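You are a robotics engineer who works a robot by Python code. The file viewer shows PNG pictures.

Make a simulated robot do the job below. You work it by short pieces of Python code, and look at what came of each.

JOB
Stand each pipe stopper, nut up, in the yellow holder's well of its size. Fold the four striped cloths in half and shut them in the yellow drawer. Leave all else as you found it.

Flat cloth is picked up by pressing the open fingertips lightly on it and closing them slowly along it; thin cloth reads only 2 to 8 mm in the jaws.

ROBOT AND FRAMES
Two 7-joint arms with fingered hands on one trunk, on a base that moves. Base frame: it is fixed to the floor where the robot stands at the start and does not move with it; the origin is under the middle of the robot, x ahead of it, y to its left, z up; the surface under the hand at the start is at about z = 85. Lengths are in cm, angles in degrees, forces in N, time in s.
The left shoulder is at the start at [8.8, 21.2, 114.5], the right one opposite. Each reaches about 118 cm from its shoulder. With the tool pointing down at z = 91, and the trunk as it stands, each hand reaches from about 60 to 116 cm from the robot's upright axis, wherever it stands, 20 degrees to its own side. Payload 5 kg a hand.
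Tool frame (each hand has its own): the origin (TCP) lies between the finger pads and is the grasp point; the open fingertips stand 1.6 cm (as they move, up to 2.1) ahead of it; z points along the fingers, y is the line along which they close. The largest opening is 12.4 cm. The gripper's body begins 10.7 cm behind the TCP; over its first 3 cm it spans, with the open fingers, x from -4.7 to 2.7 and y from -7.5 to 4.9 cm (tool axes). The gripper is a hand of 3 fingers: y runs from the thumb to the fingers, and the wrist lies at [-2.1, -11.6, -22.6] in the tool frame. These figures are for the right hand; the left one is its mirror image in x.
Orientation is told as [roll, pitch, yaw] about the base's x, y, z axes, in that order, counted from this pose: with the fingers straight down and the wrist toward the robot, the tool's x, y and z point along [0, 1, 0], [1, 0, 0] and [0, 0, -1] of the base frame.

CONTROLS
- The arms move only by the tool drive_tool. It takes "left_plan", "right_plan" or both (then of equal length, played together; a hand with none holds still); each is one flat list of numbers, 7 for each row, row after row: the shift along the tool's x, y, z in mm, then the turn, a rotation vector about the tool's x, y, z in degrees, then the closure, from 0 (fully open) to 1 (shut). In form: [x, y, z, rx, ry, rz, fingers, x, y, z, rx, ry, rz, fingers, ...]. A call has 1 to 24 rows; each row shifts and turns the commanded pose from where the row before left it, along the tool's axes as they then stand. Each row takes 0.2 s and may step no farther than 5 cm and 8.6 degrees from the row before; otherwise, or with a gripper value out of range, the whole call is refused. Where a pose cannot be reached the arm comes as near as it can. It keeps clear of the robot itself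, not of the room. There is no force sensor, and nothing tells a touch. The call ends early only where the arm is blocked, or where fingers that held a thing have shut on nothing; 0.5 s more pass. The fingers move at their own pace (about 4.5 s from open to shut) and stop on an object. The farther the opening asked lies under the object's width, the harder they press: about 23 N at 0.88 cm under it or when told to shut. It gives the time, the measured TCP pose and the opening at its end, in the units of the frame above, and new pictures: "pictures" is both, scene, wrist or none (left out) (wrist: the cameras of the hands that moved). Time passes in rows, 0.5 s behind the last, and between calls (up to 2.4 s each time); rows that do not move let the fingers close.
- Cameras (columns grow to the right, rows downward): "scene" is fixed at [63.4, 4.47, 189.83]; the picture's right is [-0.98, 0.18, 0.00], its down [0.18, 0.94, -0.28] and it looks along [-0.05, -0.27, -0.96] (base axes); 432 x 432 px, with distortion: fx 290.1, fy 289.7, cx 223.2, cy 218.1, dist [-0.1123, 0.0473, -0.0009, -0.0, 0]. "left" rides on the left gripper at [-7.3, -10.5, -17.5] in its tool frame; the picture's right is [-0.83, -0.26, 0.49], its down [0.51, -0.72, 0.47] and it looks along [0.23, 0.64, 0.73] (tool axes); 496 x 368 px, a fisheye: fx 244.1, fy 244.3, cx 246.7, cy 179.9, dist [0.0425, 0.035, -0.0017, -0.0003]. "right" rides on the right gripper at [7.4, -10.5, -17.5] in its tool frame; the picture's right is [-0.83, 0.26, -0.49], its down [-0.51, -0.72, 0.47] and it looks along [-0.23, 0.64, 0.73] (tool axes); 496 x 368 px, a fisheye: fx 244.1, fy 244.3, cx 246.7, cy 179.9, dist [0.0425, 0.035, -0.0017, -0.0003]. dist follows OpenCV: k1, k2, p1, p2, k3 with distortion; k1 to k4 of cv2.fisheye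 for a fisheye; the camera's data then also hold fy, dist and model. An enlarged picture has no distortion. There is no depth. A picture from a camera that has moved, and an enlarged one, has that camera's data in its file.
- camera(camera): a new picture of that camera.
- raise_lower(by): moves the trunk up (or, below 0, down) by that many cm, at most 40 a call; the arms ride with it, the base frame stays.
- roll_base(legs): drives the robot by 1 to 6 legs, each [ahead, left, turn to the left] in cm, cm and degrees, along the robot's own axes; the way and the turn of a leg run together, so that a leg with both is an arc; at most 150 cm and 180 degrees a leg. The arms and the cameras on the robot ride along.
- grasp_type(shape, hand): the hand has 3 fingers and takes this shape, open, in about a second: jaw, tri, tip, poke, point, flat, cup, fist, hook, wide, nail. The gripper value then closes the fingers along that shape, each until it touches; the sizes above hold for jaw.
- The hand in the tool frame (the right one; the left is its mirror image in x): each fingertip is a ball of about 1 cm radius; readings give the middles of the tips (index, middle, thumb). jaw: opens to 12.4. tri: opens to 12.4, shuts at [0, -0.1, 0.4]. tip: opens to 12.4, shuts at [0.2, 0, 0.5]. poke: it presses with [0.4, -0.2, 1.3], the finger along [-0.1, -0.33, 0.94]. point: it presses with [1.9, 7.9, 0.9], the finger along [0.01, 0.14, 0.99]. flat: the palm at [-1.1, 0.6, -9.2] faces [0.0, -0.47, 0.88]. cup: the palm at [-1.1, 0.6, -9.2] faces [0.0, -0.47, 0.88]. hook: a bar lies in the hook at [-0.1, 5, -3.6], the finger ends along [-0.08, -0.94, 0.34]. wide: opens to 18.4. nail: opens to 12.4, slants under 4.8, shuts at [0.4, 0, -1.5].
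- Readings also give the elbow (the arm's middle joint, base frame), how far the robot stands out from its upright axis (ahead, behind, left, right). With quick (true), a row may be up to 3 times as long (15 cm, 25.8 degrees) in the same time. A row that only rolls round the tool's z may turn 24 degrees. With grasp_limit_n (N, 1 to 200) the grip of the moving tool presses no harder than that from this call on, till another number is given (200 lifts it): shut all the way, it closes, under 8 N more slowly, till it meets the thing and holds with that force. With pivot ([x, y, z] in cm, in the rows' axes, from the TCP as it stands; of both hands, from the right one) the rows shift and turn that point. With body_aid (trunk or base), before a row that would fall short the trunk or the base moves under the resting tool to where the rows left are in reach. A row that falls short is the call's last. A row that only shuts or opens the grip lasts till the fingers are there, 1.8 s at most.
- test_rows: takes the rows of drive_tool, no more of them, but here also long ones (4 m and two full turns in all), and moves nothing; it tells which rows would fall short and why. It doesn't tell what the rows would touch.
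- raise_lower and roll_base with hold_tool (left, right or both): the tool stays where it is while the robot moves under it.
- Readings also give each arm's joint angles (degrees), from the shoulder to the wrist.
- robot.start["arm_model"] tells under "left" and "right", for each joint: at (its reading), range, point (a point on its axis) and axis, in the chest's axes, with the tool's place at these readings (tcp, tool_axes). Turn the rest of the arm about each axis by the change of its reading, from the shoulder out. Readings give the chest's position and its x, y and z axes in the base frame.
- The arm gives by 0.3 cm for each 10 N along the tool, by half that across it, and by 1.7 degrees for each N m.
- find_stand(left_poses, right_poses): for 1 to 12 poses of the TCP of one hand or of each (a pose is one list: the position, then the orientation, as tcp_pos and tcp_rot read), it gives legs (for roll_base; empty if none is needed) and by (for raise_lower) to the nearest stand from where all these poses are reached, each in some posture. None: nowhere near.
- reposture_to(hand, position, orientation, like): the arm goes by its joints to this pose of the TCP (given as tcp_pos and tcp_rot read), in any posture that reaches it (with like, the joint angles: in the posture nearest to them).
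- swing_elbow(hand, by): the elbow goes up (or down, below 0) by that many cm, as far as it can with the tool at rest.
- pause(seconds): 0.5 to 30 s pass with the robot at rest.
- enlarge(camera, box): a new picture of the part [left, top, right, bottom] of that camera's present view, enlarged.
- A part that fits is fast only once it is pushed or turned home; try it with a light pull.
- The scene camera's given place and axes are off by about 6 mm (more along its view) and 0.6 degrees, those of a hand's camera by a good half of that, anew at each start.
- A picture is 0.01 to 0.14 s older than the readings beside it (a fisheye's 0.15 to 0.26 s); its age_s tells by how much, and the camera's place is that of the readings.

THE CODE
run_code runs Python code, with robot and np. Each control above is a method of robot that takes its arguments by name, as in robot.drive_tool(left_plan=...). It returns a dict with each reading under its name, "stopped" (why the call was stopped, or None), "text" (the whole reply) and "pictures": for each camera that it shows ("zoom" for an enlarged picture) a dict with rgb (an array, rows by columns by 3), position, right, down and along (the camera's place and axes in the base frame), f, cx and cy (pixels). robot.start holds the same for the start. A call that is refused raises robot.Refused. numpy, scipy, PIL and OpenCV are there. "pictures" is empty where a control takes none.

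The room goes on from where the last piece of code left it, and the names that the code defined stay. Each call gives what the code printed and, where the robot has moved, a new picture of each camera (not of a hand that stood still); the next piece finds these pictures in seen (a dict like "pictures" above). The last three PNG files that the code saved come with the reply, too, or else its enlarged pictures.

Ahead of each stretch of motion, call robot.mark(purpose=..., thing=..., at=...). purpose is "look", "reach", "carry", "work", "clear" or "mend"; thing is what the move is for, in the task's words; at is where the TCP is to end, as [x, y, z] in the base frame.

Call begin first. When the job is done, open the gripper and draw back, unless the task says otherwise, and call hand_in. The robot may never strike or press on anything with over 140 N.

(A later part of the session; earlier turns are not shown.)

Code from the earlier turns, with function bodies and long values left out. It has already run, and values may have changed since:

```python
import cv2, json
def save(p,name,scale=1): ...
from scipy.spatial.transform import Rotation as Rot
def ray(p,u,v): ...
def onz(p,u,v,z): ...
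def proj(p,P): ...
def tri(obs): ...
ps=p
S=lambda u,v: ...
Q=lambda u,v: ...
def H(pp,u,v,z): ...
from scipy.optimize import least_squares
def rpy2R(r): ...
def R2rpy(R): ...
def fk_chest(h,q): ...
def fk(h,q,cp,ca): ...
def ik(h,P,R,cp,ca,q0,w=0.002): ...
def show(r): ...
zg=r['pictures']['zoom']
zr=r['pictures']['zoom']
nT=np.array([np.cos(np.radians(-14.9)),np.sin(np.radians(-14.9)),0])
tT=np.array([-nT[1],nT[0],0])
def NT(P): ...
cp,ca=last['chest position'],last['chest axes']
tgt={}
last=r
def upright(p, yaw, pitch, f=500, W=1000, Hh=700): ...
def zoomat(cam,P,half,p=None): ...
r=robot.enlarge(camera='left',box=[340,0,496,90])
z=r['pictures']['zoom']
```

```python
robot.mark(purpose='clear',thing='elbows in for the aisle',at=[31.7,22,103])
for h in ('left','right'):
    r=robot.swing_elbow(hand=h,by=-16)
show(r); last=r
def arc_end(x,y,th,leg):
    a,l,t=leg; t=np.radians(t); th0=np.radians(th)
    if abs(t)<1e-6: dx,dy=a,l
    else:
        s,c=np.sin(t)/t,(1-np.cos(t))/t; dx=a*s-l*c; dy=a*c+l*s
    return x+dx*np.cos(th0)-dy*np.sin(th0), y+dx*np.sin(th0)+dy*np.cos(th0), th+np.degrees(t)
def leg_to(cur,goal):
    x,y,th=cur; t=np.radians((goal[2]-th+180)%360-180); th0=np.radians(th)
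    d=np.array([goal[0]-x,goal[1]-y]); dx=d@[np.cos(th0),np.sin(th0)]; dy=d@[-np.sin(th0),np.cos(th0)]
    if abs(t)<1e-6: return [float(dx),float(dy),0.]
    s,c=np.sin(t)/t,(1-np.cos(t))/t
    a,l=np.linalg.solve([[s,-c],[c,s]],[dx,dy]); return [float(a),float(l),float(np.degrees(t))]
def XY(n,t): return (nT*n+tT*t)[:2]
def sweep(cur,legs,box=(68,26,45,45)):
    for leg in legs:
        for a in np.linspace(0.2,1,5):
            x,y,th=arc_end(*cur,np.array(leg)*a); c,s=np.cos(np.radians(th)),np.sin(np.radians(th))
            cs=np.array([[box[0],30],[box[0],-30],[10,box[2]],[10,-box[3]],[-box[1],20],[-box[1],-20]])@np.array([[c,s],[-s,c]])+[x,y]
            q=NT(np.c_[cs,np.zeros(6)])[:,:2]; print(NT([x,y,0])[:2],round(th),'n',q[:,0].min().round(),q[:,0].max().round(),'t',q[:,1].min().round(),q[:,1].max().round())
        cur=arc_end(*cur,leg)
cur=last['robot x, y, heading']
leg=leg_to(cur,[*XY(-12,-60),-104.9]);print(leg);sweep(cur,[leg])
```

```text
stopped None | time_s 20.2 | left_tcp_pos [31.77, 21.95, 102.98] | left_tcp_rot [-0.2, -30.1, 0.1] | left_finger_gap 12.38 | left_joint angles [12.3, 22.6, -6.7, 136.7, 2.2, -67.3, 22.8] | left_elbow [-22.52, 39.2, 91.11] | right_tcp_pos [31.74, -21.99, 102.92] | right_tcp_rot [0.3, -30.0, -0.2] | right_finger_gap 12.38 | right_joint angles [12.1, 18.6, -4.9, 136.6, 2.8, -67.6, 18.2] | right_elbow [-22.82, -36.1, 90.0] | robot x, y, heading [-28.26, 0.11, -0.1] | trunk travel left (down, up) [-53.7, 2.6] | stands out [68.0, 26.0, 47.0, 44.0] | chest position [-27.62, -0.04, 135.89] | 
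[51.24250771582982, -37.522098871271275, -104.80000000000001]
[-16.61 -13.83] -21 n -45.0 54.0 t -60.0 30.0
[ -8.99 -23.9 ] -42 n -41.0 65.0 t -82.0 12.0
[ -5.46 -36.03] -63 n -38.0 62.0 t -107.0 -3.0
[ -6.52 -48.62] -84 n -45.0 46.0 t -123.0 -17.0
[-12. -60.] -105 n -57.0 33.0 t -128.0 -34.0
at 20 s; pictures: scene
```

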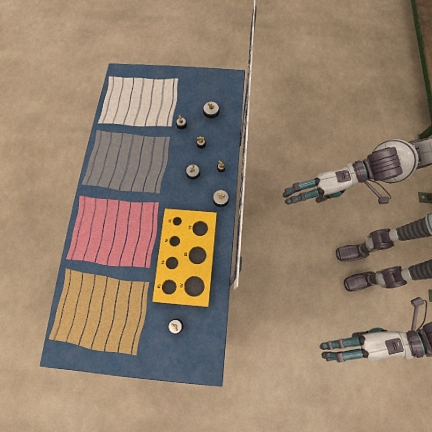

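```python
leg=leg_to(cur,[*XY(-27,-30),-104.9]);print(leg);sweep(cur,[leg])
robot.mark(purpose='look',thing='yellow drawer',at=[*XY(-27,-90),103])
r=robot.roll_base(legs=[leg]); show(r); last=r
```

```text
[16.39521198341683, -20.650026935789192, -104.80000000000001]
[-23.78 -11.01] -21 n -52.0 47.0 t -57.0 33.0
[-21.83 -15.88] -42 n -54.0 52.0 t -74.0 20.0
[-21.75 -21.12] -63 n -54.0 46.0 t -92.0 12.0
[-23.55 -26.05] -84 n -62.0 29.0 t -100.0 5.0
[-27. -30.] -105 n -72.0 18.0 t -98.0 -4.0
stopped stopped in leg 1: the robot was blocked (the scanner: something stands in an arm's way); the commanded pose is now the measured one | time_s 28.4 | left_tcp_pos [2.59, -74.01, 103.02] | left_tcp_rot [-0.2, -30.2, -80.3] | left_finger_gap 12.38 | left_joint angles [12.3, 22.6, -6.7, 136.7, 2.2, -67.3, 22.8] | left_elbow [10.5, -17.7, 91.1] | right_tcp_pos [-40.78, -81.3, 103.0] | right_tcp_rot [0.2, -30.0, -80.6] | right_finger_gap 12.38 | right_joint angles [12.1, 18.7, -4.8, 136.7, 2.7, -67.7, 18.2] | right_elbow [-63.9, -29.9, 89.99] | robot x, y, heading [-28.99, -18.38, -80.4] | trunk travel left (down, up) [-53.7, 2.6] | stands out [68.0, 26.0, 47.0, 44.0] | chest position [-28.97, -19.11, 135.89] |
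at 28 s; pictures: scene, right, left
```

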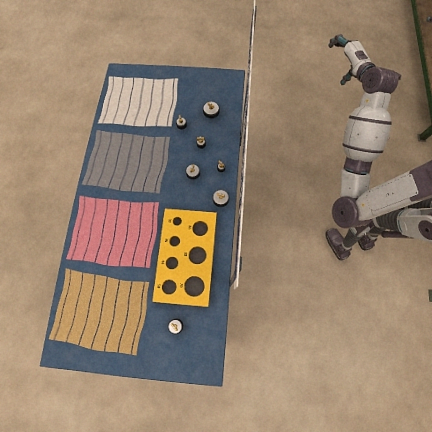

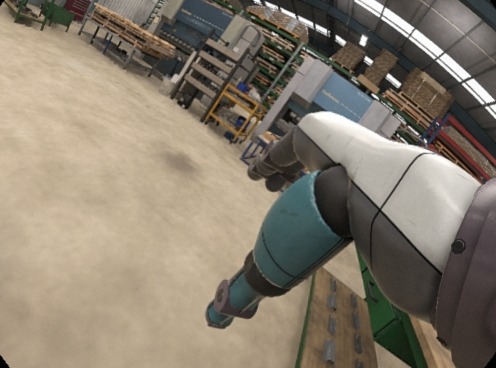

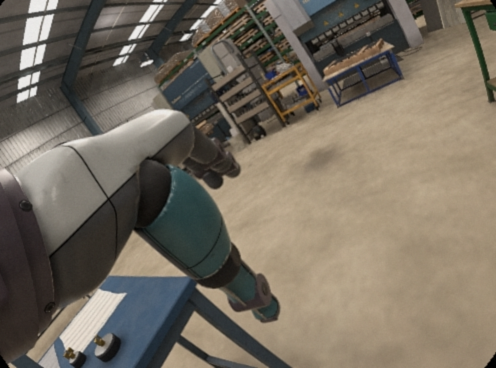

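```python
seen3=dict(seen)
r=robot.enlarge(camera='scene',box=[362,250,432,330]); z1=r['pictures']['zoom']; save(z1,'z1.png',1.5)
r=robot.enlarge(camera='right',box=[280,200,496,368]); z2=r['pictures']['zoom']; save(z2,'z2.png',2)
r=robot.enlarge(camera='left',box=[150,0,430,150]); z3=r['pictures']['zoom']; save(z3,'z3.png',2)
print(NT(onz(ps,430,295,0)))
```

```text
[-77.     8.86   0.  ]
at 28 s; pictures: z1.png, z2.png, z3.png
```

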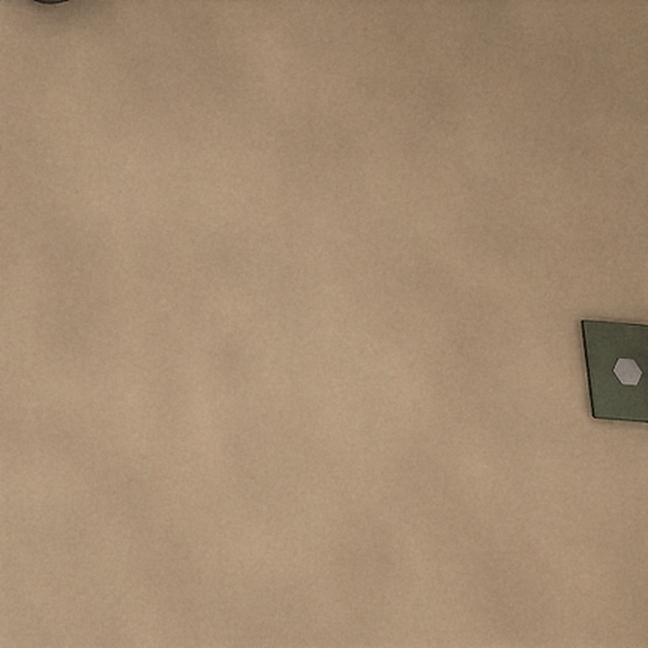

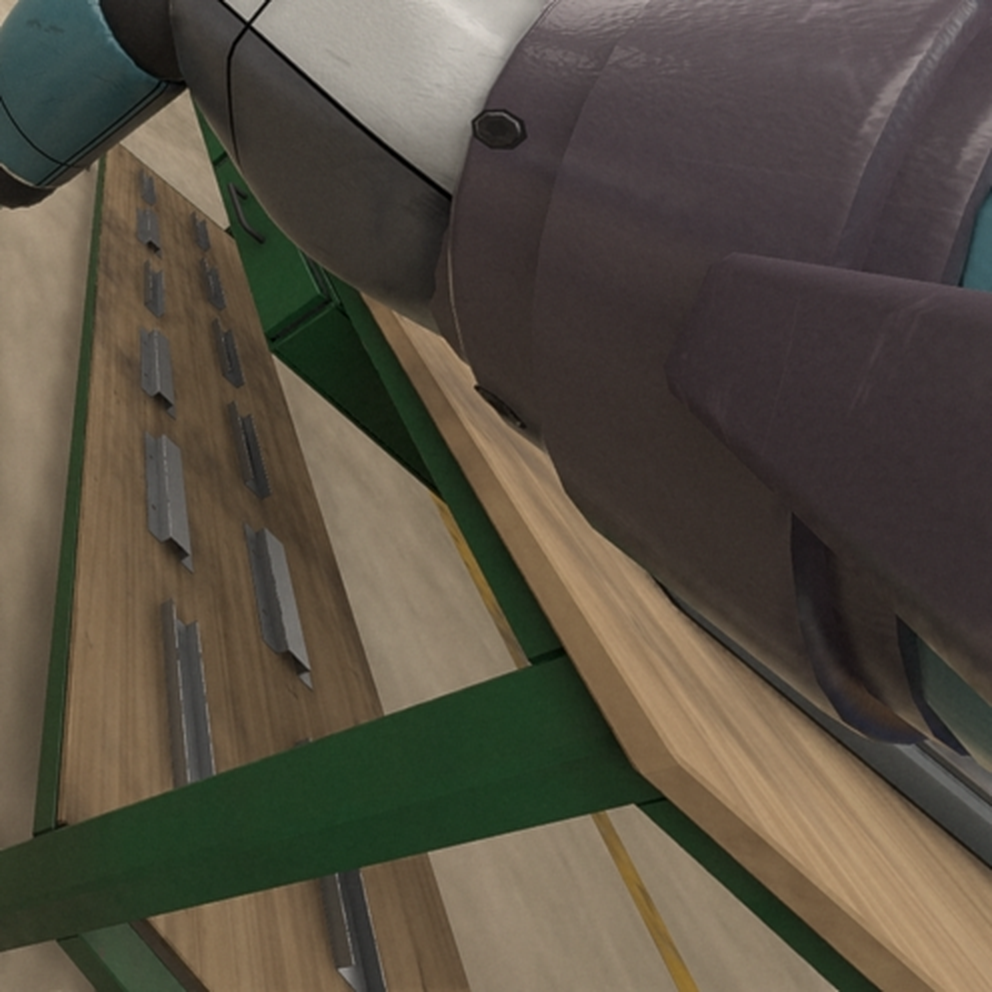

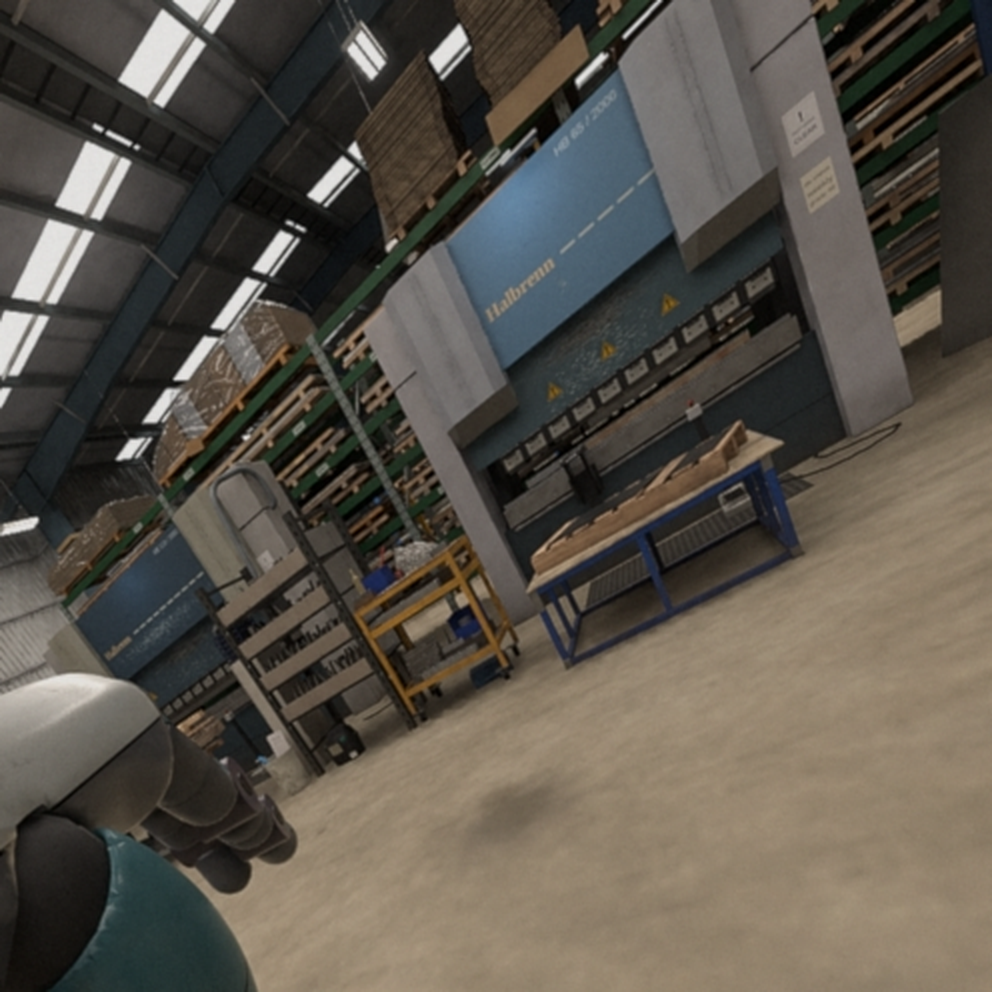

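```python
cur=last['robot x, y, heading']
way=[[*XY(-8,-70),-85],[*XY(45,-150),-14.9],[*XY(130,-150),-14.9]]
legs=[];c=cur
for w in way: legs.append(leg_to(c,w)); c=arc_end(*c,legs[-1])
print(np.array(legs)); sweep(cur,legs,(68,26,47,44))
```

```text
[[ 47.25  -2.77  -4.6 ]
 [ 95.16 -37.34  70.1 ]
 [ 85.    -0.     0.  ]]
[-19.94 -34.07] -81 n -56.0 35.0 t -108.0 -2.0
[-16.74 -42.98] -82 n -53.0 37.0 t -117.0 -11.0
[-13.68 -51.94] -83 n -51.0 39.0 t -126.0 -20.0
[-10.77 -60.95] -84 n -48.0 41.0 t -135.0 -30.0
[ -8. -70.] -85 n -46.0 43.0 t -144.0 -39.0
[ -6.05 -90.3 ] -71 n -37.0 57.0 t -163.0 -58.0
[   0.76 -109.52] -57 n -32.0 71.0 t -177.0 -77.0
[  12.02 -126.52] -43 n -20.0 86.0 t -185.0 -90.0
[  27.07 -140.29] -29 n -3.0 100.0 t -186.0 -97.0
[  45. -150.] -15 n 19.0 113.0 t -194.0 -103.0
[  62. -150.] -15 n 36.0 130.0 t -194.0 -103.0
[  79. -150.] -15 n 53.0 147.0 t -194.0 -103.0
[  96. -150.] -15 n 70.0 164.0 t -194.0 -103.0
[ 113. -150.] -15 n 87.0 181.0 t -194.0 -103.0
[ 130. -150.] -15 n 104.0 198.0 t -194.0 -103.0
at 28 s; pictures: none, as the robot has not moved
```

```python
robot.mark(purpose='reach',thing='front of the table with the stoppers and cloths',at=[*XY(190,-150),103])
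r=robot.roll_base(legs=legs); show(r); last=r
print(NT([*r['robot x, y, heading'][:2],0]))
```

```text
stopped None | time_s 40.1 | left_tcp_pos [154.61, -166.42, 102.93] | left_tcp_rot [-0.2, -30.0, -12.6] | left_finger_gap 12.38 | left_joint angles [12.4, 22.6, -6.7, 136.7, 2.2, -67.3, 22.8] | left_elbow [105.31, -137.69, 91.11] | right_tcp_pos [144.91, -209.32, 102.9] | right_tcp_rot [0.2, -29.9, -12.9] | right_finger_gap 12.38 | right_joint angles [12.2, 18.7, -4.8, 136.6, 2.8, -67.7, 18.2] | right_elbow [88.49, -211.21, 90.01] | robot x, y, heading [90.83, -174.7, -12.8] | trunk travel left (down, up) [-53.7, 2.6] | stands out [68.0, 26.0, 47.0, 44.0] | chest position [91.91, -174.82, 135.88] | 
[ 132.7  -145.47    0.  ]
at 40 s; pictures: scene, right, left
```

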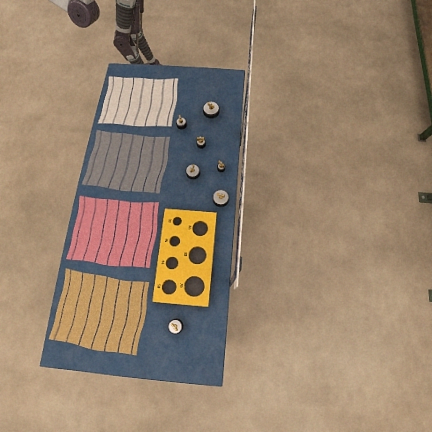

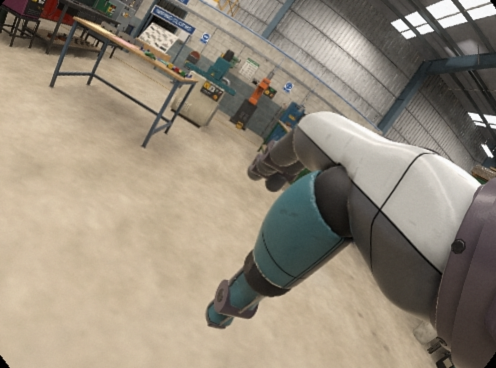

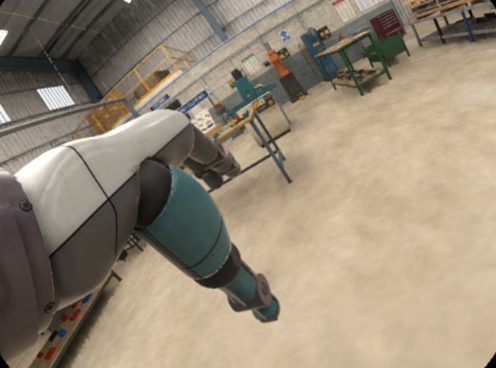

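```python
cur=last['robot x, y, heading']
way=[[*XY(222,-85),75.1],[*XY(212,-16),165.1]]
legs=[];c=cur
for w in way: legs.append(leg_to(c,w)); c=arc_end(*c,legs[-1])
print(np.array(legs)); sweep(cur,legs,(68,26,47,44))
robot.mark(purpose='reach',thing='front of the table with the stoppers and cloths',at=[*XY(152,-16),103])
r=robot.roll_base(legs=legs); show(r); last=r
print(NT([*r['robot x, y, heading'][:2],0]))
```

```text
[[116.62 -24.67  87.9 ]
 [ 62.05 -46.34  90.  ]]
[ 156.44 -145.91] 5 n 125.0 231.0 t -184.0 -95.0
[ 179.21 -139.15] 22 n 146.0 251.0 t -171.0 -74.0
[ 198.87 -125.84] 40 n 166.0 263.0 t -159.0 -53.0
[ 213.59 -107.21] 58 n 172.0 263.0 t -138.0 -33.0
[222. -85.] 75 n 175.0 266.0 t -111.0 -17.0
[229.18 -71.35] 93 n 180.0 268.0 t -102.0 3.0
[231.8  -56.15] 111 n 168.0 263.0 t -89.0 16.0
[229.58 -40.88] 129 n 157.0 262.0 t -73.0 23.0
[222.76 -27.05] 147 n 149.0 254.0 t -69.0 22.0
[212. -16.] 165 n 144.0 238.0 t -63.0 28.0
stopped None | time_s 50.5 | left_tcp_pos [137.48, -77.17, 103.05] | left_tcp_rot [-0.2, -30.2, 165.2] | left_finger_gap 12.38 | left_joint angles [12.3, 22.6, -6.7, 136.7, 2.2, -67.3, 22.8] | left_elbow [185.4, -107.69, 91.1] | right_tcp_pos [148.84, -34.67, 103.03] | right_tcp_rot [0.2, -30.0, 164.9] | right_finger_gap 12.38 | right_joint angles [12.1, 18.7, -4.8, 136.7, 2.7, -67.7, 18.2] | right_elbow [205.09, -34.91, 90.01] | robot x, y, heading [201.22, -71.15, 164.9] | trunk travel left (down, up) [-53.7, 2.6] | stands out [68.0, 26.0, 47.0, 44.0] | chest position [200.53, -71.22, 135.89] | 
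[212.75 -17.02   0.  ]
at 50 s; pictures: scene, right, left
```

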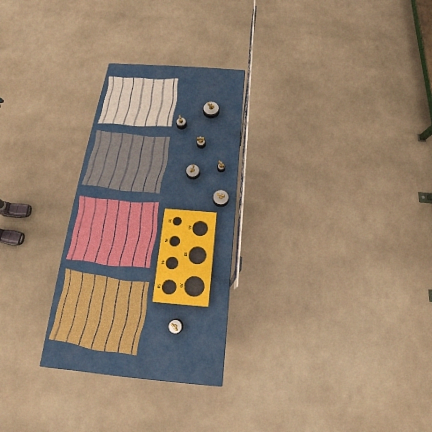

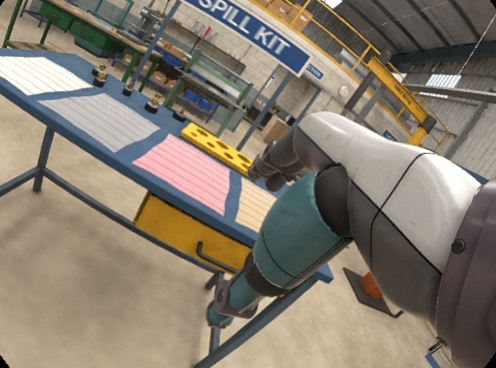

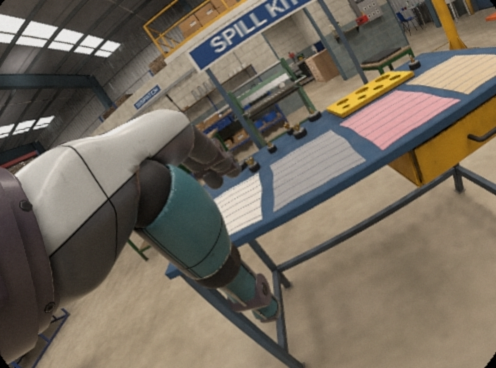

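```python
seen4=dict(seen)
dr=robot.enlarge(camera='right',box=[125,175,265,315])['pictures']['zoom']; save(dr,'z1.png',2)
dl=robot.enlarge(camera='left',box=[380,85,496,195])['pictures']['zoom']; save(dl,'z2.png',2)
dr2=robot.enlarge(camera='right',box=[0,30,280,260])['pictures']['zoom']; save(dr2,'z3.png',2)
```

```text
at 50 s; pictures: z1.png, z2.png, z3.png
```

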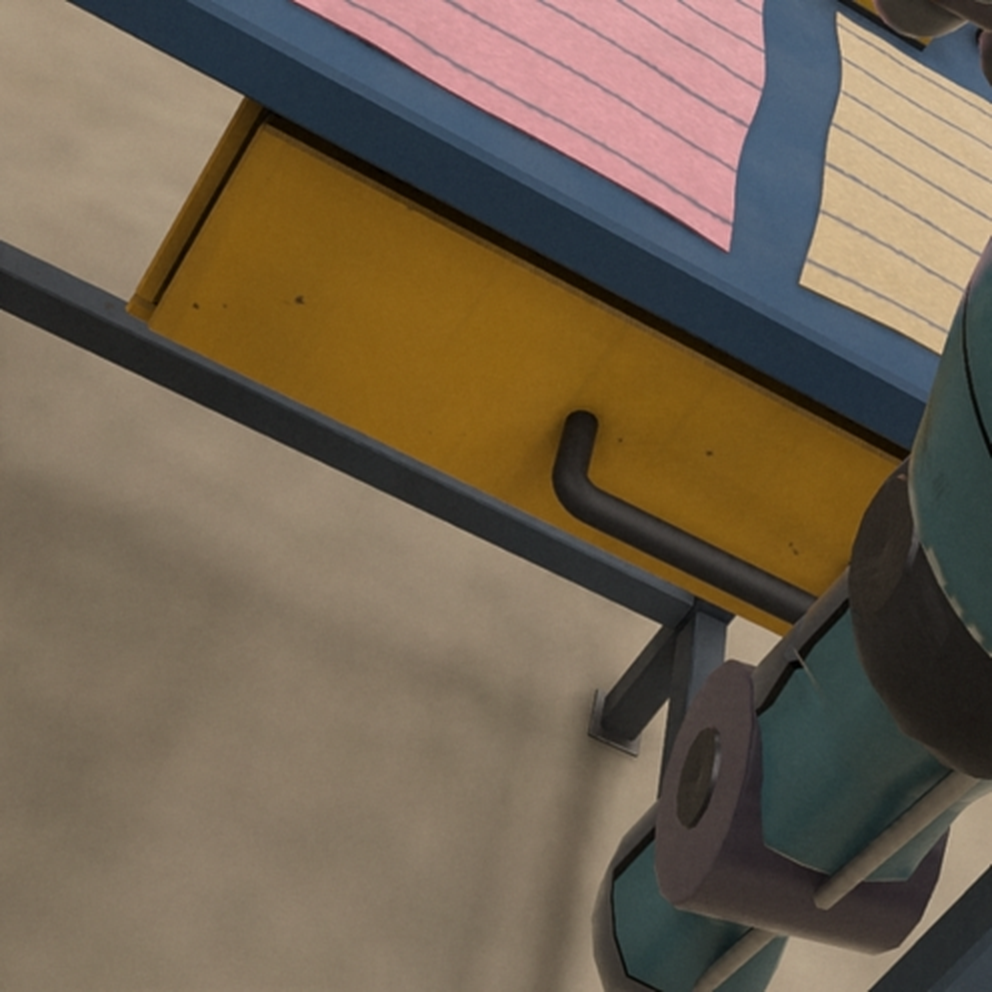

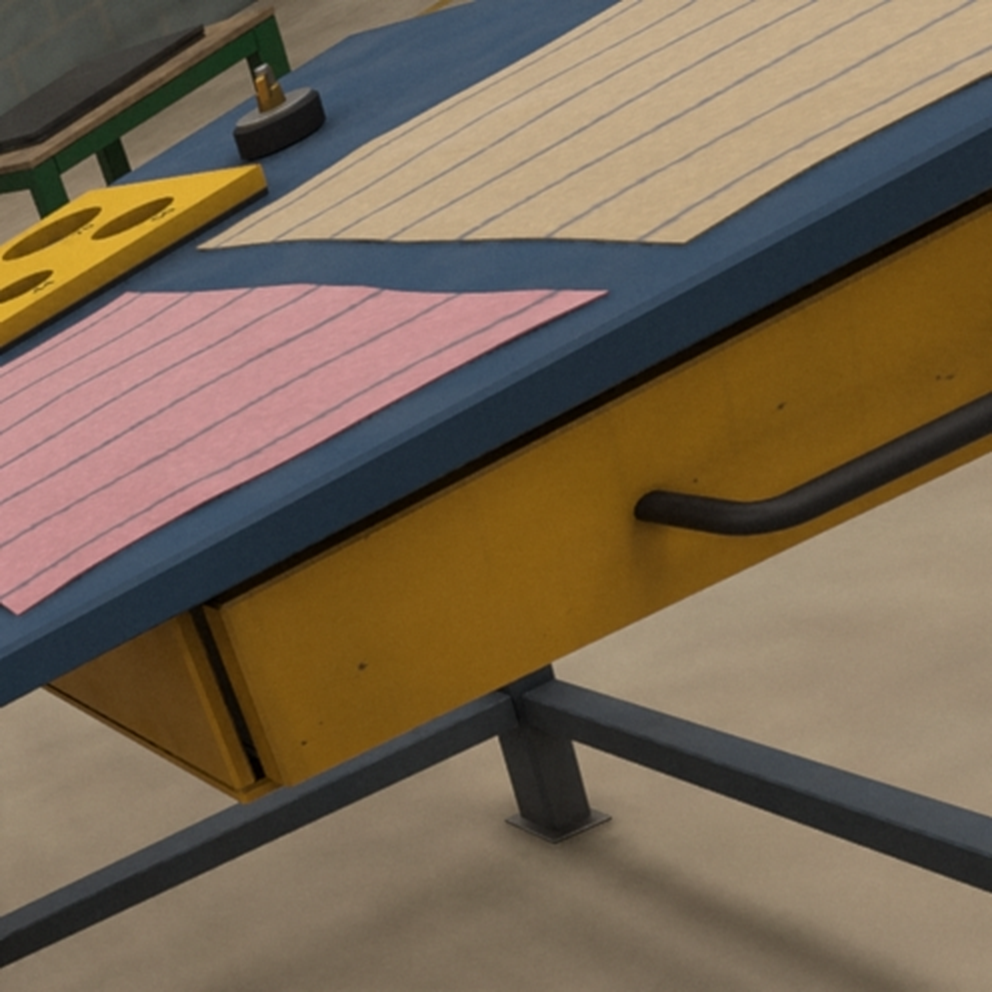

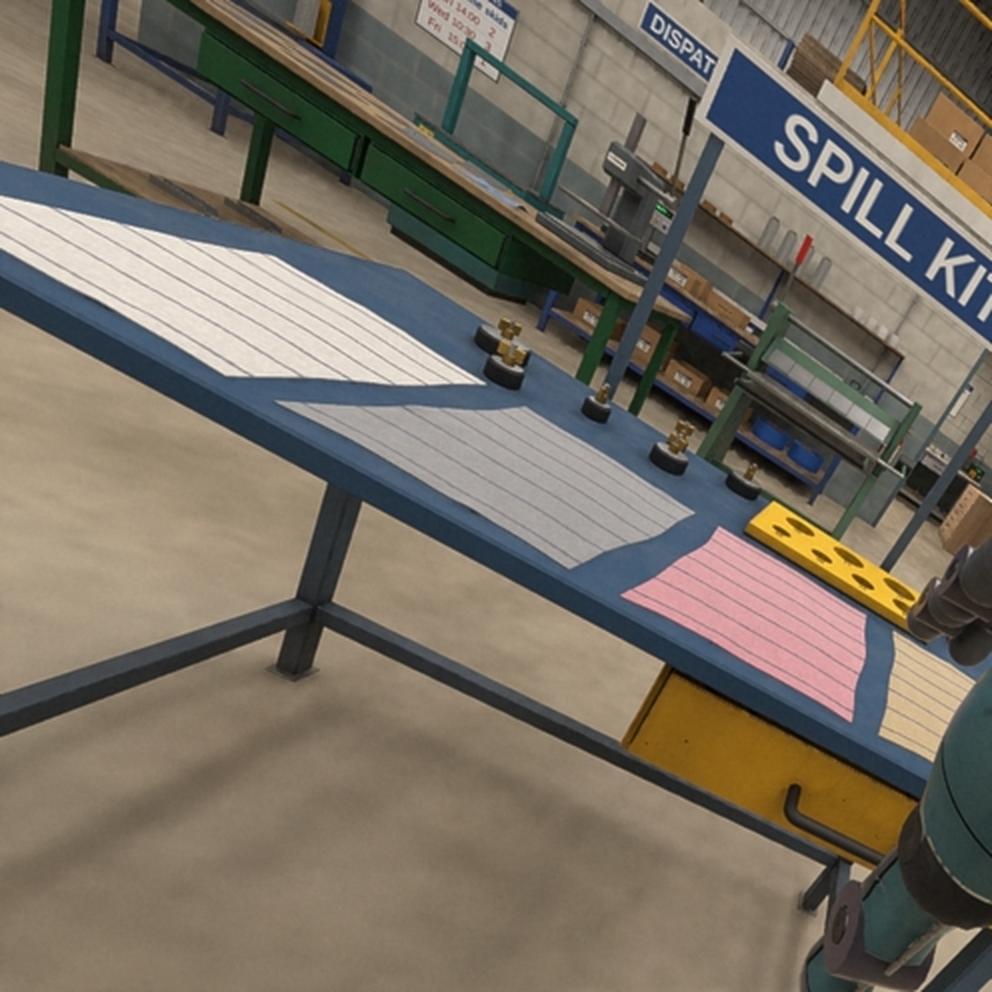

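```python
HEAD=165.1
def W(P):
    q=NT(P); return np.stack([121.4-q[...,0],-q[...,1],q[...,2]],-1)
def B(w):
    w=np.array(w,float); return (121.4-w[...,0:1])*nT+(-w[...,1:2])*tT+w[...,2:3]*np.array([0,0,1.])
def h2(pp,u,v): return (pp,u/2-0.25,v/2-0.25)
def T2(*o):
    X,res=tri([h2(*x) for x in o]); return W(X),res
print('drawer TL',T2((dr,262,124),(dl,220,607)))
print('drawer BL',T2((dr,149,327),(dl,277,785)))
print('spot',T2((dr,299,300),(dl,362,666)))
print('spot',T2((dr,709,453),(dl,781,406)))
print('spot',T2((dr,793,547),(dl,944,376)))
print('handle root',T2((dr,581,424),(dl,650,507)))
print('handle bend',T2((dr,577,497),(dl,765,517)))
print('pink corner',T2((dr,729,252),(dl,607,292)), W(onz(ps,*S(160,621),85)))
print('tan corner',T2((dr,800,284),(dl,687,243)), W(onz(ps,*S(158,645),85)))
print('case back',W(H(dl,48,688,68.5)))
zs={}
for n,b in dict(a=[165,85,237,157],b=[170,145,242,217],c=[150,200,222,272],d=[145,265,217,337]).items():
    zs[n]=robot.enlarge(camera='scene',box=b)['pictures']['zoom']
im=np.concatenate([np.concatenate([zs['a']['rgb'],zs['b']['rgb']],1),np.concatenate([zs['c']['rgb'],zs['d']['rgb']],1)],0)
save(zs['a'],'z1.png',2);save(zs['b'],'z2.png',2);save(zs['d'],'z3.png',2)
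```

```text
drawer TL (array([ 0.12,  6.93, 80.85]), array([0.1, 0.1]))
drawer BL (array([ 0.81,  6.93, 69.84]), array([0.23, 0.23]))
spot (array([-0.03,  2.51, 74.68]), array([0.09, 0.09]))
spot (array([  0.07, -14.75,  76.88]), array([0.04, 0.04]))
spot (array([  0.03, -20.3 ,  74.61]), array([0.04, 0.04]))
handle root (array([ 0.13, -9.62, 75.28]), array([0.05, 0.05]))
handle bend (array([ -3.51, -10.28,  75.06]), array([0.12, 0.12]))
pink corner (array([  1.3 , -10.73,  84.82]), array([0.03, 0.03])) [  1.83 -10.71  85.  ]
tan corner (array([  1.64, -14.01,  84.87]), array([0., 0.])) [  2.3 -14.4  85. ]
case back [20.36  7.64 68.5 ]
at 50 s; pictures: z1.png, z2.png, z3.png
```

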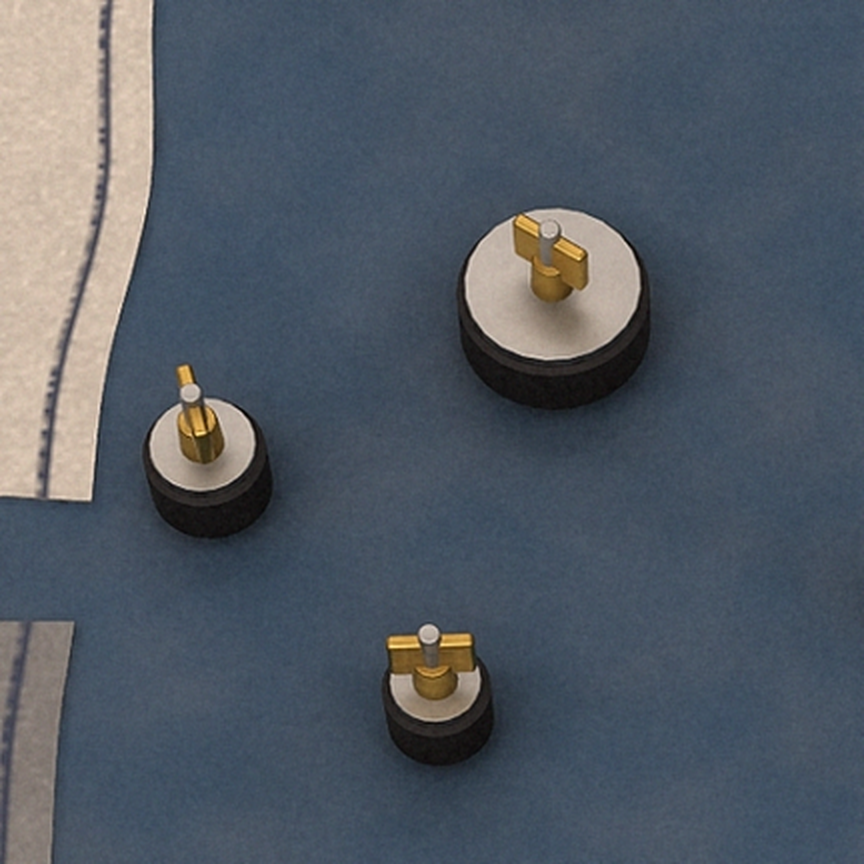

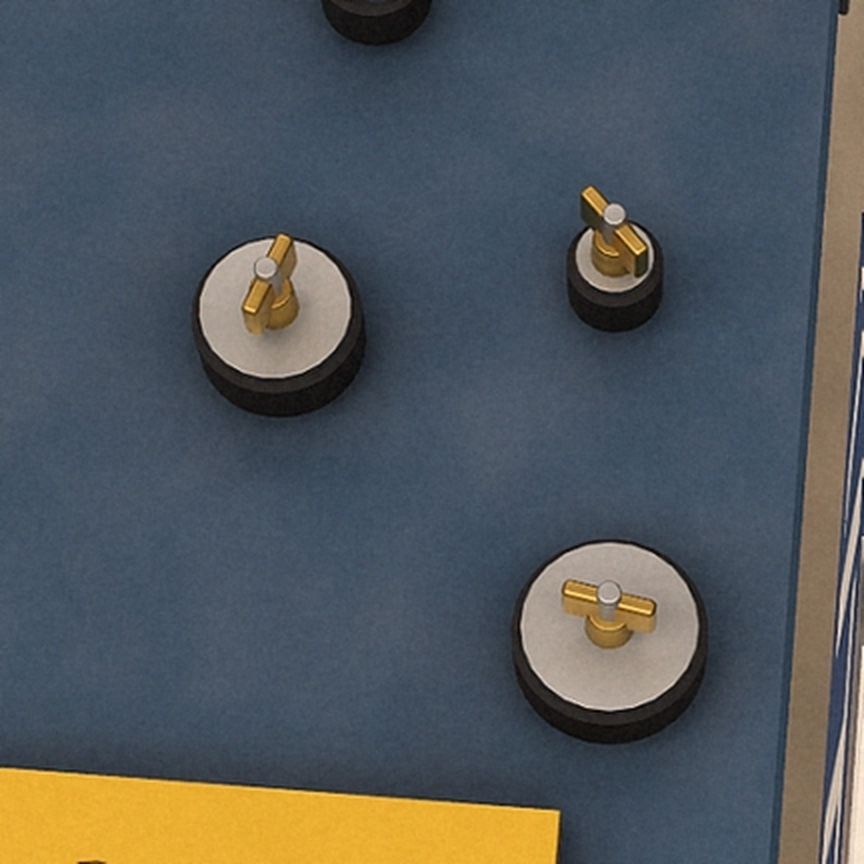

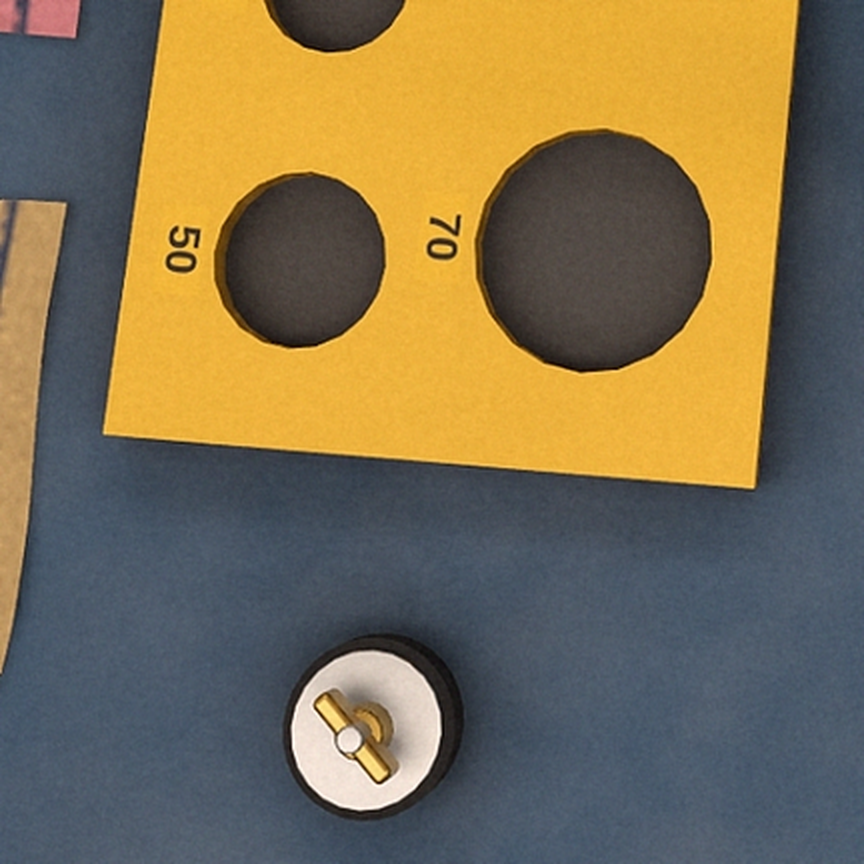

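```python
def rays_pin(p,uv):
    uv=np.asarray(uv,float); return ((uv[:,0]-p['cx'])/p['f'])[:,None]*p['right']+((uv[:,1]-p['cy'])/p.get('fy',p['f']))[:,None]*p['down']+p['along']
def onz_pin(p,uv,z):
    d=rays_pin(p,uv); return p['position']+d*((z-p['position'][2])/d[:,2])[:,None]
def fitc(xy):
    A=np.c_[2*xy,np.ones(len(xy))]; s=np.linalg.lstsq(A,(xy**2).sum(1),rcond=None)[0]; c=s[:2]; r=np.sqrt(s[2]+c@c)
    f=lambda v: np.linalg.norm(xy-v[:2],axis=1)-v[2]
    s=least_squares(f,[*c,r],loss='soft_l1',f_scale=0.03); return s.x[:2],s.x[2],np.median(np.abs(s.fun))
def contour_at(p,mask,uv,up=4):
    n,lab=cv2.connectedComponents(mask.astype(np.uint8)); l=lab[int(uv[1]*up),int(uv[0]*up)]
    cs,_=cv2.findContours((lab==l).astype(np.uint8),cv2.RETR_EXTERNAL,cv2.CHAIN_APPROX_NONE)
    c=max(cs,key=len)[:,0,:].astype(float); return (c+0.5)/up-0.5
def upimg(p,up=4): return cv2.resize(p['rgb'],None,fx=up,fy=up,interpolation=cv2.INTER_CUBIC).astype(float)
zh=robot.enlarge(camera='scene',box=[143,205,228,310])['pictures']['zoom']; save(zh,'z1.png',2)
wells0={32:S(425,530),38:S(419,577),44:S(412,630),50:S(405,688),56:S(480,547),63:S(473,612),70:S(466,686)}
wells={}
im=upimg(zh); mask=im[...,0]<150
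for k,uv in wells0.items():
    P=onz(ps,*uv,86.8); c=contour_at(zh,mask,proj(zh,P)[0]); xy=W(onz_pin(zh,c,86.8))[:,:2]
    cc,rr,e=fitc(xy); wells[k]=cc; print(k,cc,round(2*rr,2),round(e,3))
stp0={'A':('a',(600,320),(549,230),((519,216),(584,255))),'B':('a',(235,455),(191,393),((183,366),(201,432))),'C':('a',(437,710),(429,634),((388,638),(473,637))),
'D':('b',(320,330),(266,268),((285,235),(249,311))),'E':('b',(600,285),(614,213),((587,189),(644,250))),'F':('b',(610,680),(610,593),((564,585),(656,607))),'G':('d',(410,700),(349,739),((323,695),(382,779)))}
stp={}
for k,(n,seed,top,wing) in stp0.items():
    z=zs[n]; im=upimg(z); mask=im[...,0]>105
    c=contour_at(z,mask,np.array(seed)/2); xy=W(onz_pin(z,c,87.6))[:,:2]
    cc,rr,e=fitc(xy)
    hz=min(np.arange(88,94,0.05),key=lambda zz:np.linalg.norm(W(H(z,*top,zz))[:2]-cc))
    w1,w2=[W(H(z,*w,90.6)) for w in wing]; d=w2-w1
    stp[k]=dict(c=cc,d=2*rr,ang=np.degrees(np.arctan2(d[1],d[0]))%180)
    print(k,cc,round(2*rr,2),round(e,3),'top z',round(hz,2),W(H(z,*top,91))[:2],'wing',np.linalg.norm(d).round(2),round(stp[k]['ang']))
```

```text
32 [42.06  6.48] 3.35 0.008
38 [42.05 -1.02] 3.94 0.007
44 [42.03 -9.  ] 4.53 0.008
50 [ 42.02 -17.48] 5.12 0.009
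56 [50.84  4.45] 5.72 0.009
63 [50.82 -5.54] 6.41 0.011
70 [ 50.81 -16.51] 7.1 0.011
A [50.23 56.29] 6.32 0.01 top z 90.5 [50.3 55.9] wing 2.8 149
B [38.49 48.69] 3.7 0.027 top z 90.55 [38.63 48.39] wing 2.73 110
C [47.64 39.83] 2.92 0.088 top z 90.75 [47.7  39.69] wing 2.86 5
D [45.74 26.98] 4.9 0.014 top z 90.5 [45.85 26.74] wing 2.84 72
E [56.56 29.55] 2.32 0.106 top z 90.85 [56.63 29.48] wing 2.8 135
F [57.44 16.88] 5.61 0.007 top z 90.5 [57.51 16.69] wing 2.92 170
G [ 45.78 -30.46] 4.31 0.005 top z 90.5 [ 45.86 -30.41] wing 2.81 133
at 50 s; pictures: z1.png
```

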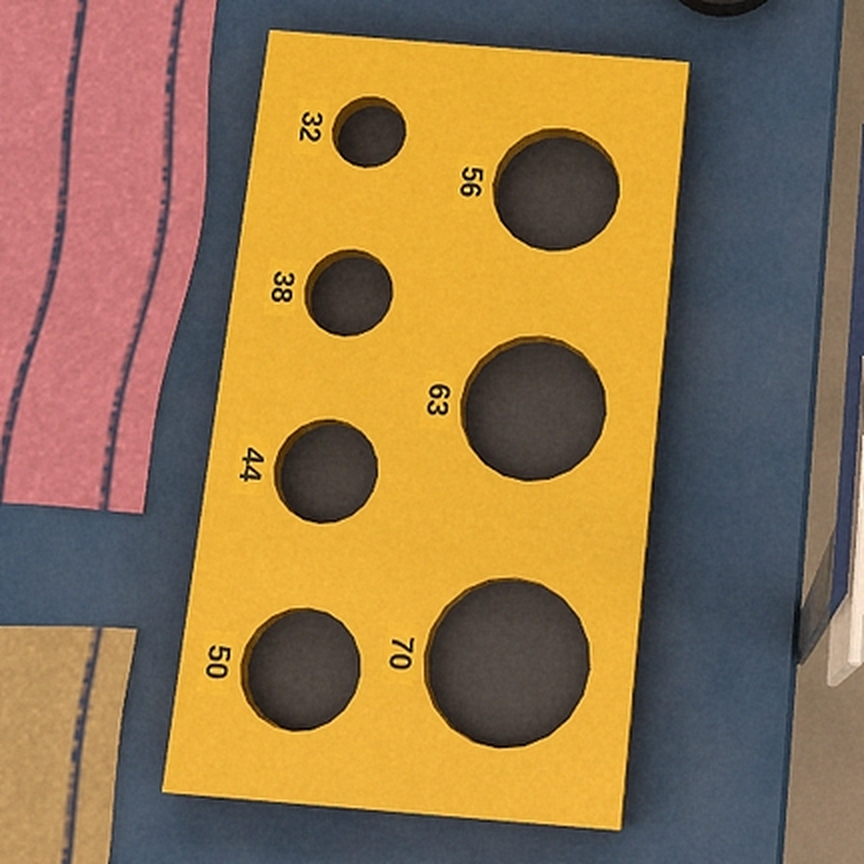

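```python
SZ=dict(A=70,F=63,D=56,G=50,B=44,C=38,E=32)
def RW(roll=0,pitch=0,yaw=0): return rpy2R([roll,pitch,yaw+HEAD])
def pose(h,r=None):
    r=r or last; return np.array(r[h+'_tcp_pos'],float),rpy2R(r[h+'_tcp_rot'])
def wpose(h,r=None):
    P,R=pose(h,r); e=R2rpy(R); e[2]=(e[2]-HEAD+180)%360-180; return W(P),e
def rows_from(P,R,seq):
    out=[]
    for P2,R2,c in seq:
        out.append([*(R.T@(P2-P)*10),*np.degrees(Rot.from_matrix(R.T@R2).as_rotvec()),c]); P,R=P2,R2
    return np.array(out)
grip={'left':0.,'right':0.}
def curve(P0,pts,rad=3.0):
    # polyline with rounded corners, densely sampled
    V=[P0]+[np.array(p,float) for p in pts]; out=[V[0]]
    for i in range(1,len(V)-1):
        a,b,c=V[i-1],V[i],V[i+1]; la,lc=np.linalg.norm(b-a),np.linalg.norm(c-b)
        if la<1e-6 or lc<1e-6: continue
        r_=min(rad,la/2,lc/2); s,e=b+(a-b)/la*r_,b+(c-b)/lc*r_
        out+=[(1-u)**2*s+2*u*(1-u)*b+u*u*e for u in np.linspace(0,1,10)]
    out.append(V[-1]); return np.array(out)
def ease(n,k=3):
    v=np.minimum(np.minimum(np.arange(1,n+1),np.arange(n,0,-1)),k).astype(float); return np.cumsum(v)/v.sum()
def plan(h,ptsW,R1=None,c=None,v=4.0,n=None,rad=3.0,start=None,rot=(0,1),cfrom=0.0,k=3):
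    P0,Rs=start or pose(h); R1=Rs if R1 is None else R1; c=grip[h] if c is None else c
    cv=curve(P0,[B(p) for p in ptsW],rad); s=np.r_[0,np.cumsum(np.linalg.norm(np.diff(cv,axis=0),axis=1))]
    rv=Rot.from_matrix(Rs.T@R1).as_rotvec(); ang=np.degrees(np.linalg.norm(rv))/(rot[1]-rot[0])
    if n is None:
        n=1
        while True:
            m=np.diff(np.r_[0,ease(n,k)]).max()
            if m*s[-1]<=v and m*ang<=7.5: break
            n+=1
    seq=[]
    for u in ease(n,k):
        P=np.array([np.interp(u*s[-1],s,cv[:,i]) for i in range(3)])
        w=np.clip((u-rot[0])/(rot[1]-rot[0]),0,1)
        seq.append((P,Rs@Rot.from_rotvec(rv*w).as_matrix(),c if u>=cfrom else grip[h]))
    return seq
def brief(r,hs=('left','right')):
    if r['stopped']: print('STOPPED',r['stopped'])
    for h in hs:
        P,e=wpose(h,r); print(h,'W',P,e,'gap',r[h+'_finger_gap'],'elbow',W(np.array(r[h+'_elbow'])).round(0),'t',r['time_s'])
def run(left=None,right=None,quiet=False,**kw):
    global last
    seqs={h:list(s) for h,s in (('left',left),('right',right)) if s is not None}
    n=max(len(s) for s in seqs.values()); rows={}
    for h,s in seqs.items():
        s+= [s[-1]]*(n-len(s)); rows[h]=rows_from(*pose(h),s)
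    for i in range(0,n,24):
        r=robot.drive_tool(**{h+'_plan':[float(x) for x in rows[h][i:i+24].ravel()] for h in rows},**kw); last=r
        for h in rows: grip[h]=float(rows[h][i:i+24][-1,6])
        if r['stopped']: break
    if not quiet or r['stopped']: brief(r,list(seqs))
    return r
def rel(h,steps,quiet=False,**kw):
    # steps: list of (dx,dy,dz in W, closure), relative to the commanded pose
    global last
    P,R=pose(h); rows=[[*(R.T@(B(np.array(s[:3],float))-B(np.zeros(3)))*10),0,0,0,s[3]] for s in steps]
    r=robot.drive_tool(**{h+'_plan':[float(x) for x in np.ravel(rows)]},**kw); last=r; grip[h]=steps[-1][3]
    if not quiet or r['stopped']: brief(r,[h])
    return r
def cg(gap): return float(np.clip(1-gap/12.4,0,1))
def L(a): return [float(round(x,2)) for x in a]
def base_to(x,y,dh=0,**kw):
    global last
    g=B([x,y,0]); r=robot.roll_base(legs=[leg_to(last['robot x, y, heading'],[g[0],g[1],HEAD+dh])],**kw); last=r
    print('base',W(np.array([*r['robot x, y, heading'][:2],0])),r['robot x, y, heading'][2],r['stopped']); return r
hov=[*stp['A']['c'],95.]
robot.mark(purpose='reach',thing='pipe stopper 70',at=L(B(hov)))
base_to(-36,0)
run(left=plan('left',[[hov[0]-6,hov[1]-6,101],hov],RW(0,0,10),cg(9.6),rad=8))
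print(last['left_fingertips'],last['left_joint angles'],last['chest position'])
```

```text
base [-34.85   0.39   0.  ] 165.3 None
left W [50.35 56.23 94.87] [ 0.   0.4 10.1] gap 9.86 elbow [ -4.  48. 108.] t 57.2
[[-0.83, 5.75, 0.48], [1.5, 5.81, 0.51], [0.07, -5.92, 0.4]] [54.6, 33.4, -7.0, 64.8, 29.9, -70.1, 1.2] [150.74, -40.6, 135.87]
at 57 s; pictures: scene, right, left
```

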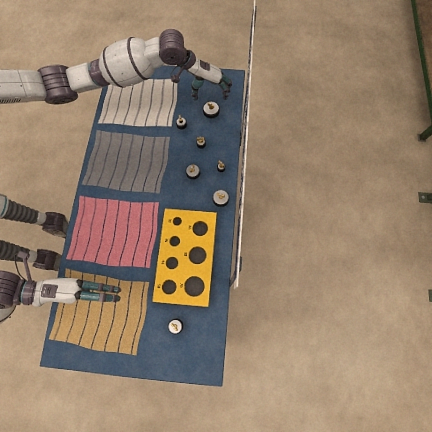

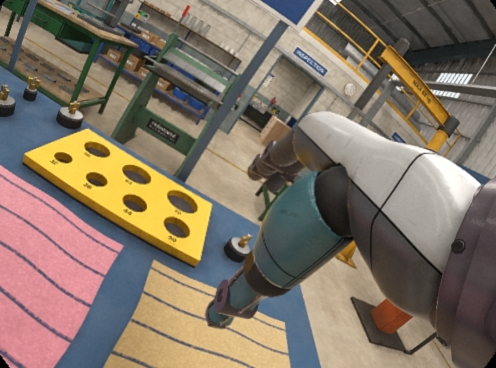

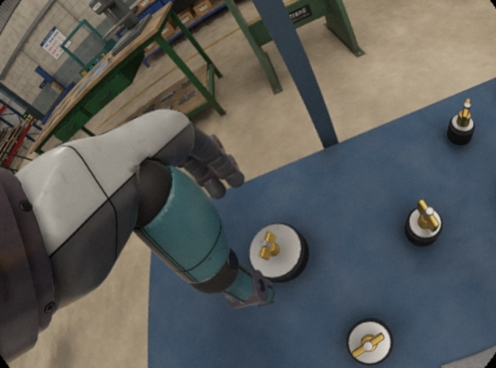

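```python
hA=dict(last)
za1=zoomat('left',B([*stp['A']['c'],87.5]),45); save(za1,'z1.png',2)
zrh=robot.enlarge(camera='right',box=[15,110,225,275])['pictures']['zoom']; save(zrh,'z2.png',2)
zsa=zoomat('scene',B([*stp['A']['c'],92]),36); save(zsa,'z3.png',2)
```

```text
at 57 s; pictures: z1.png, z2.png, z3.png
```

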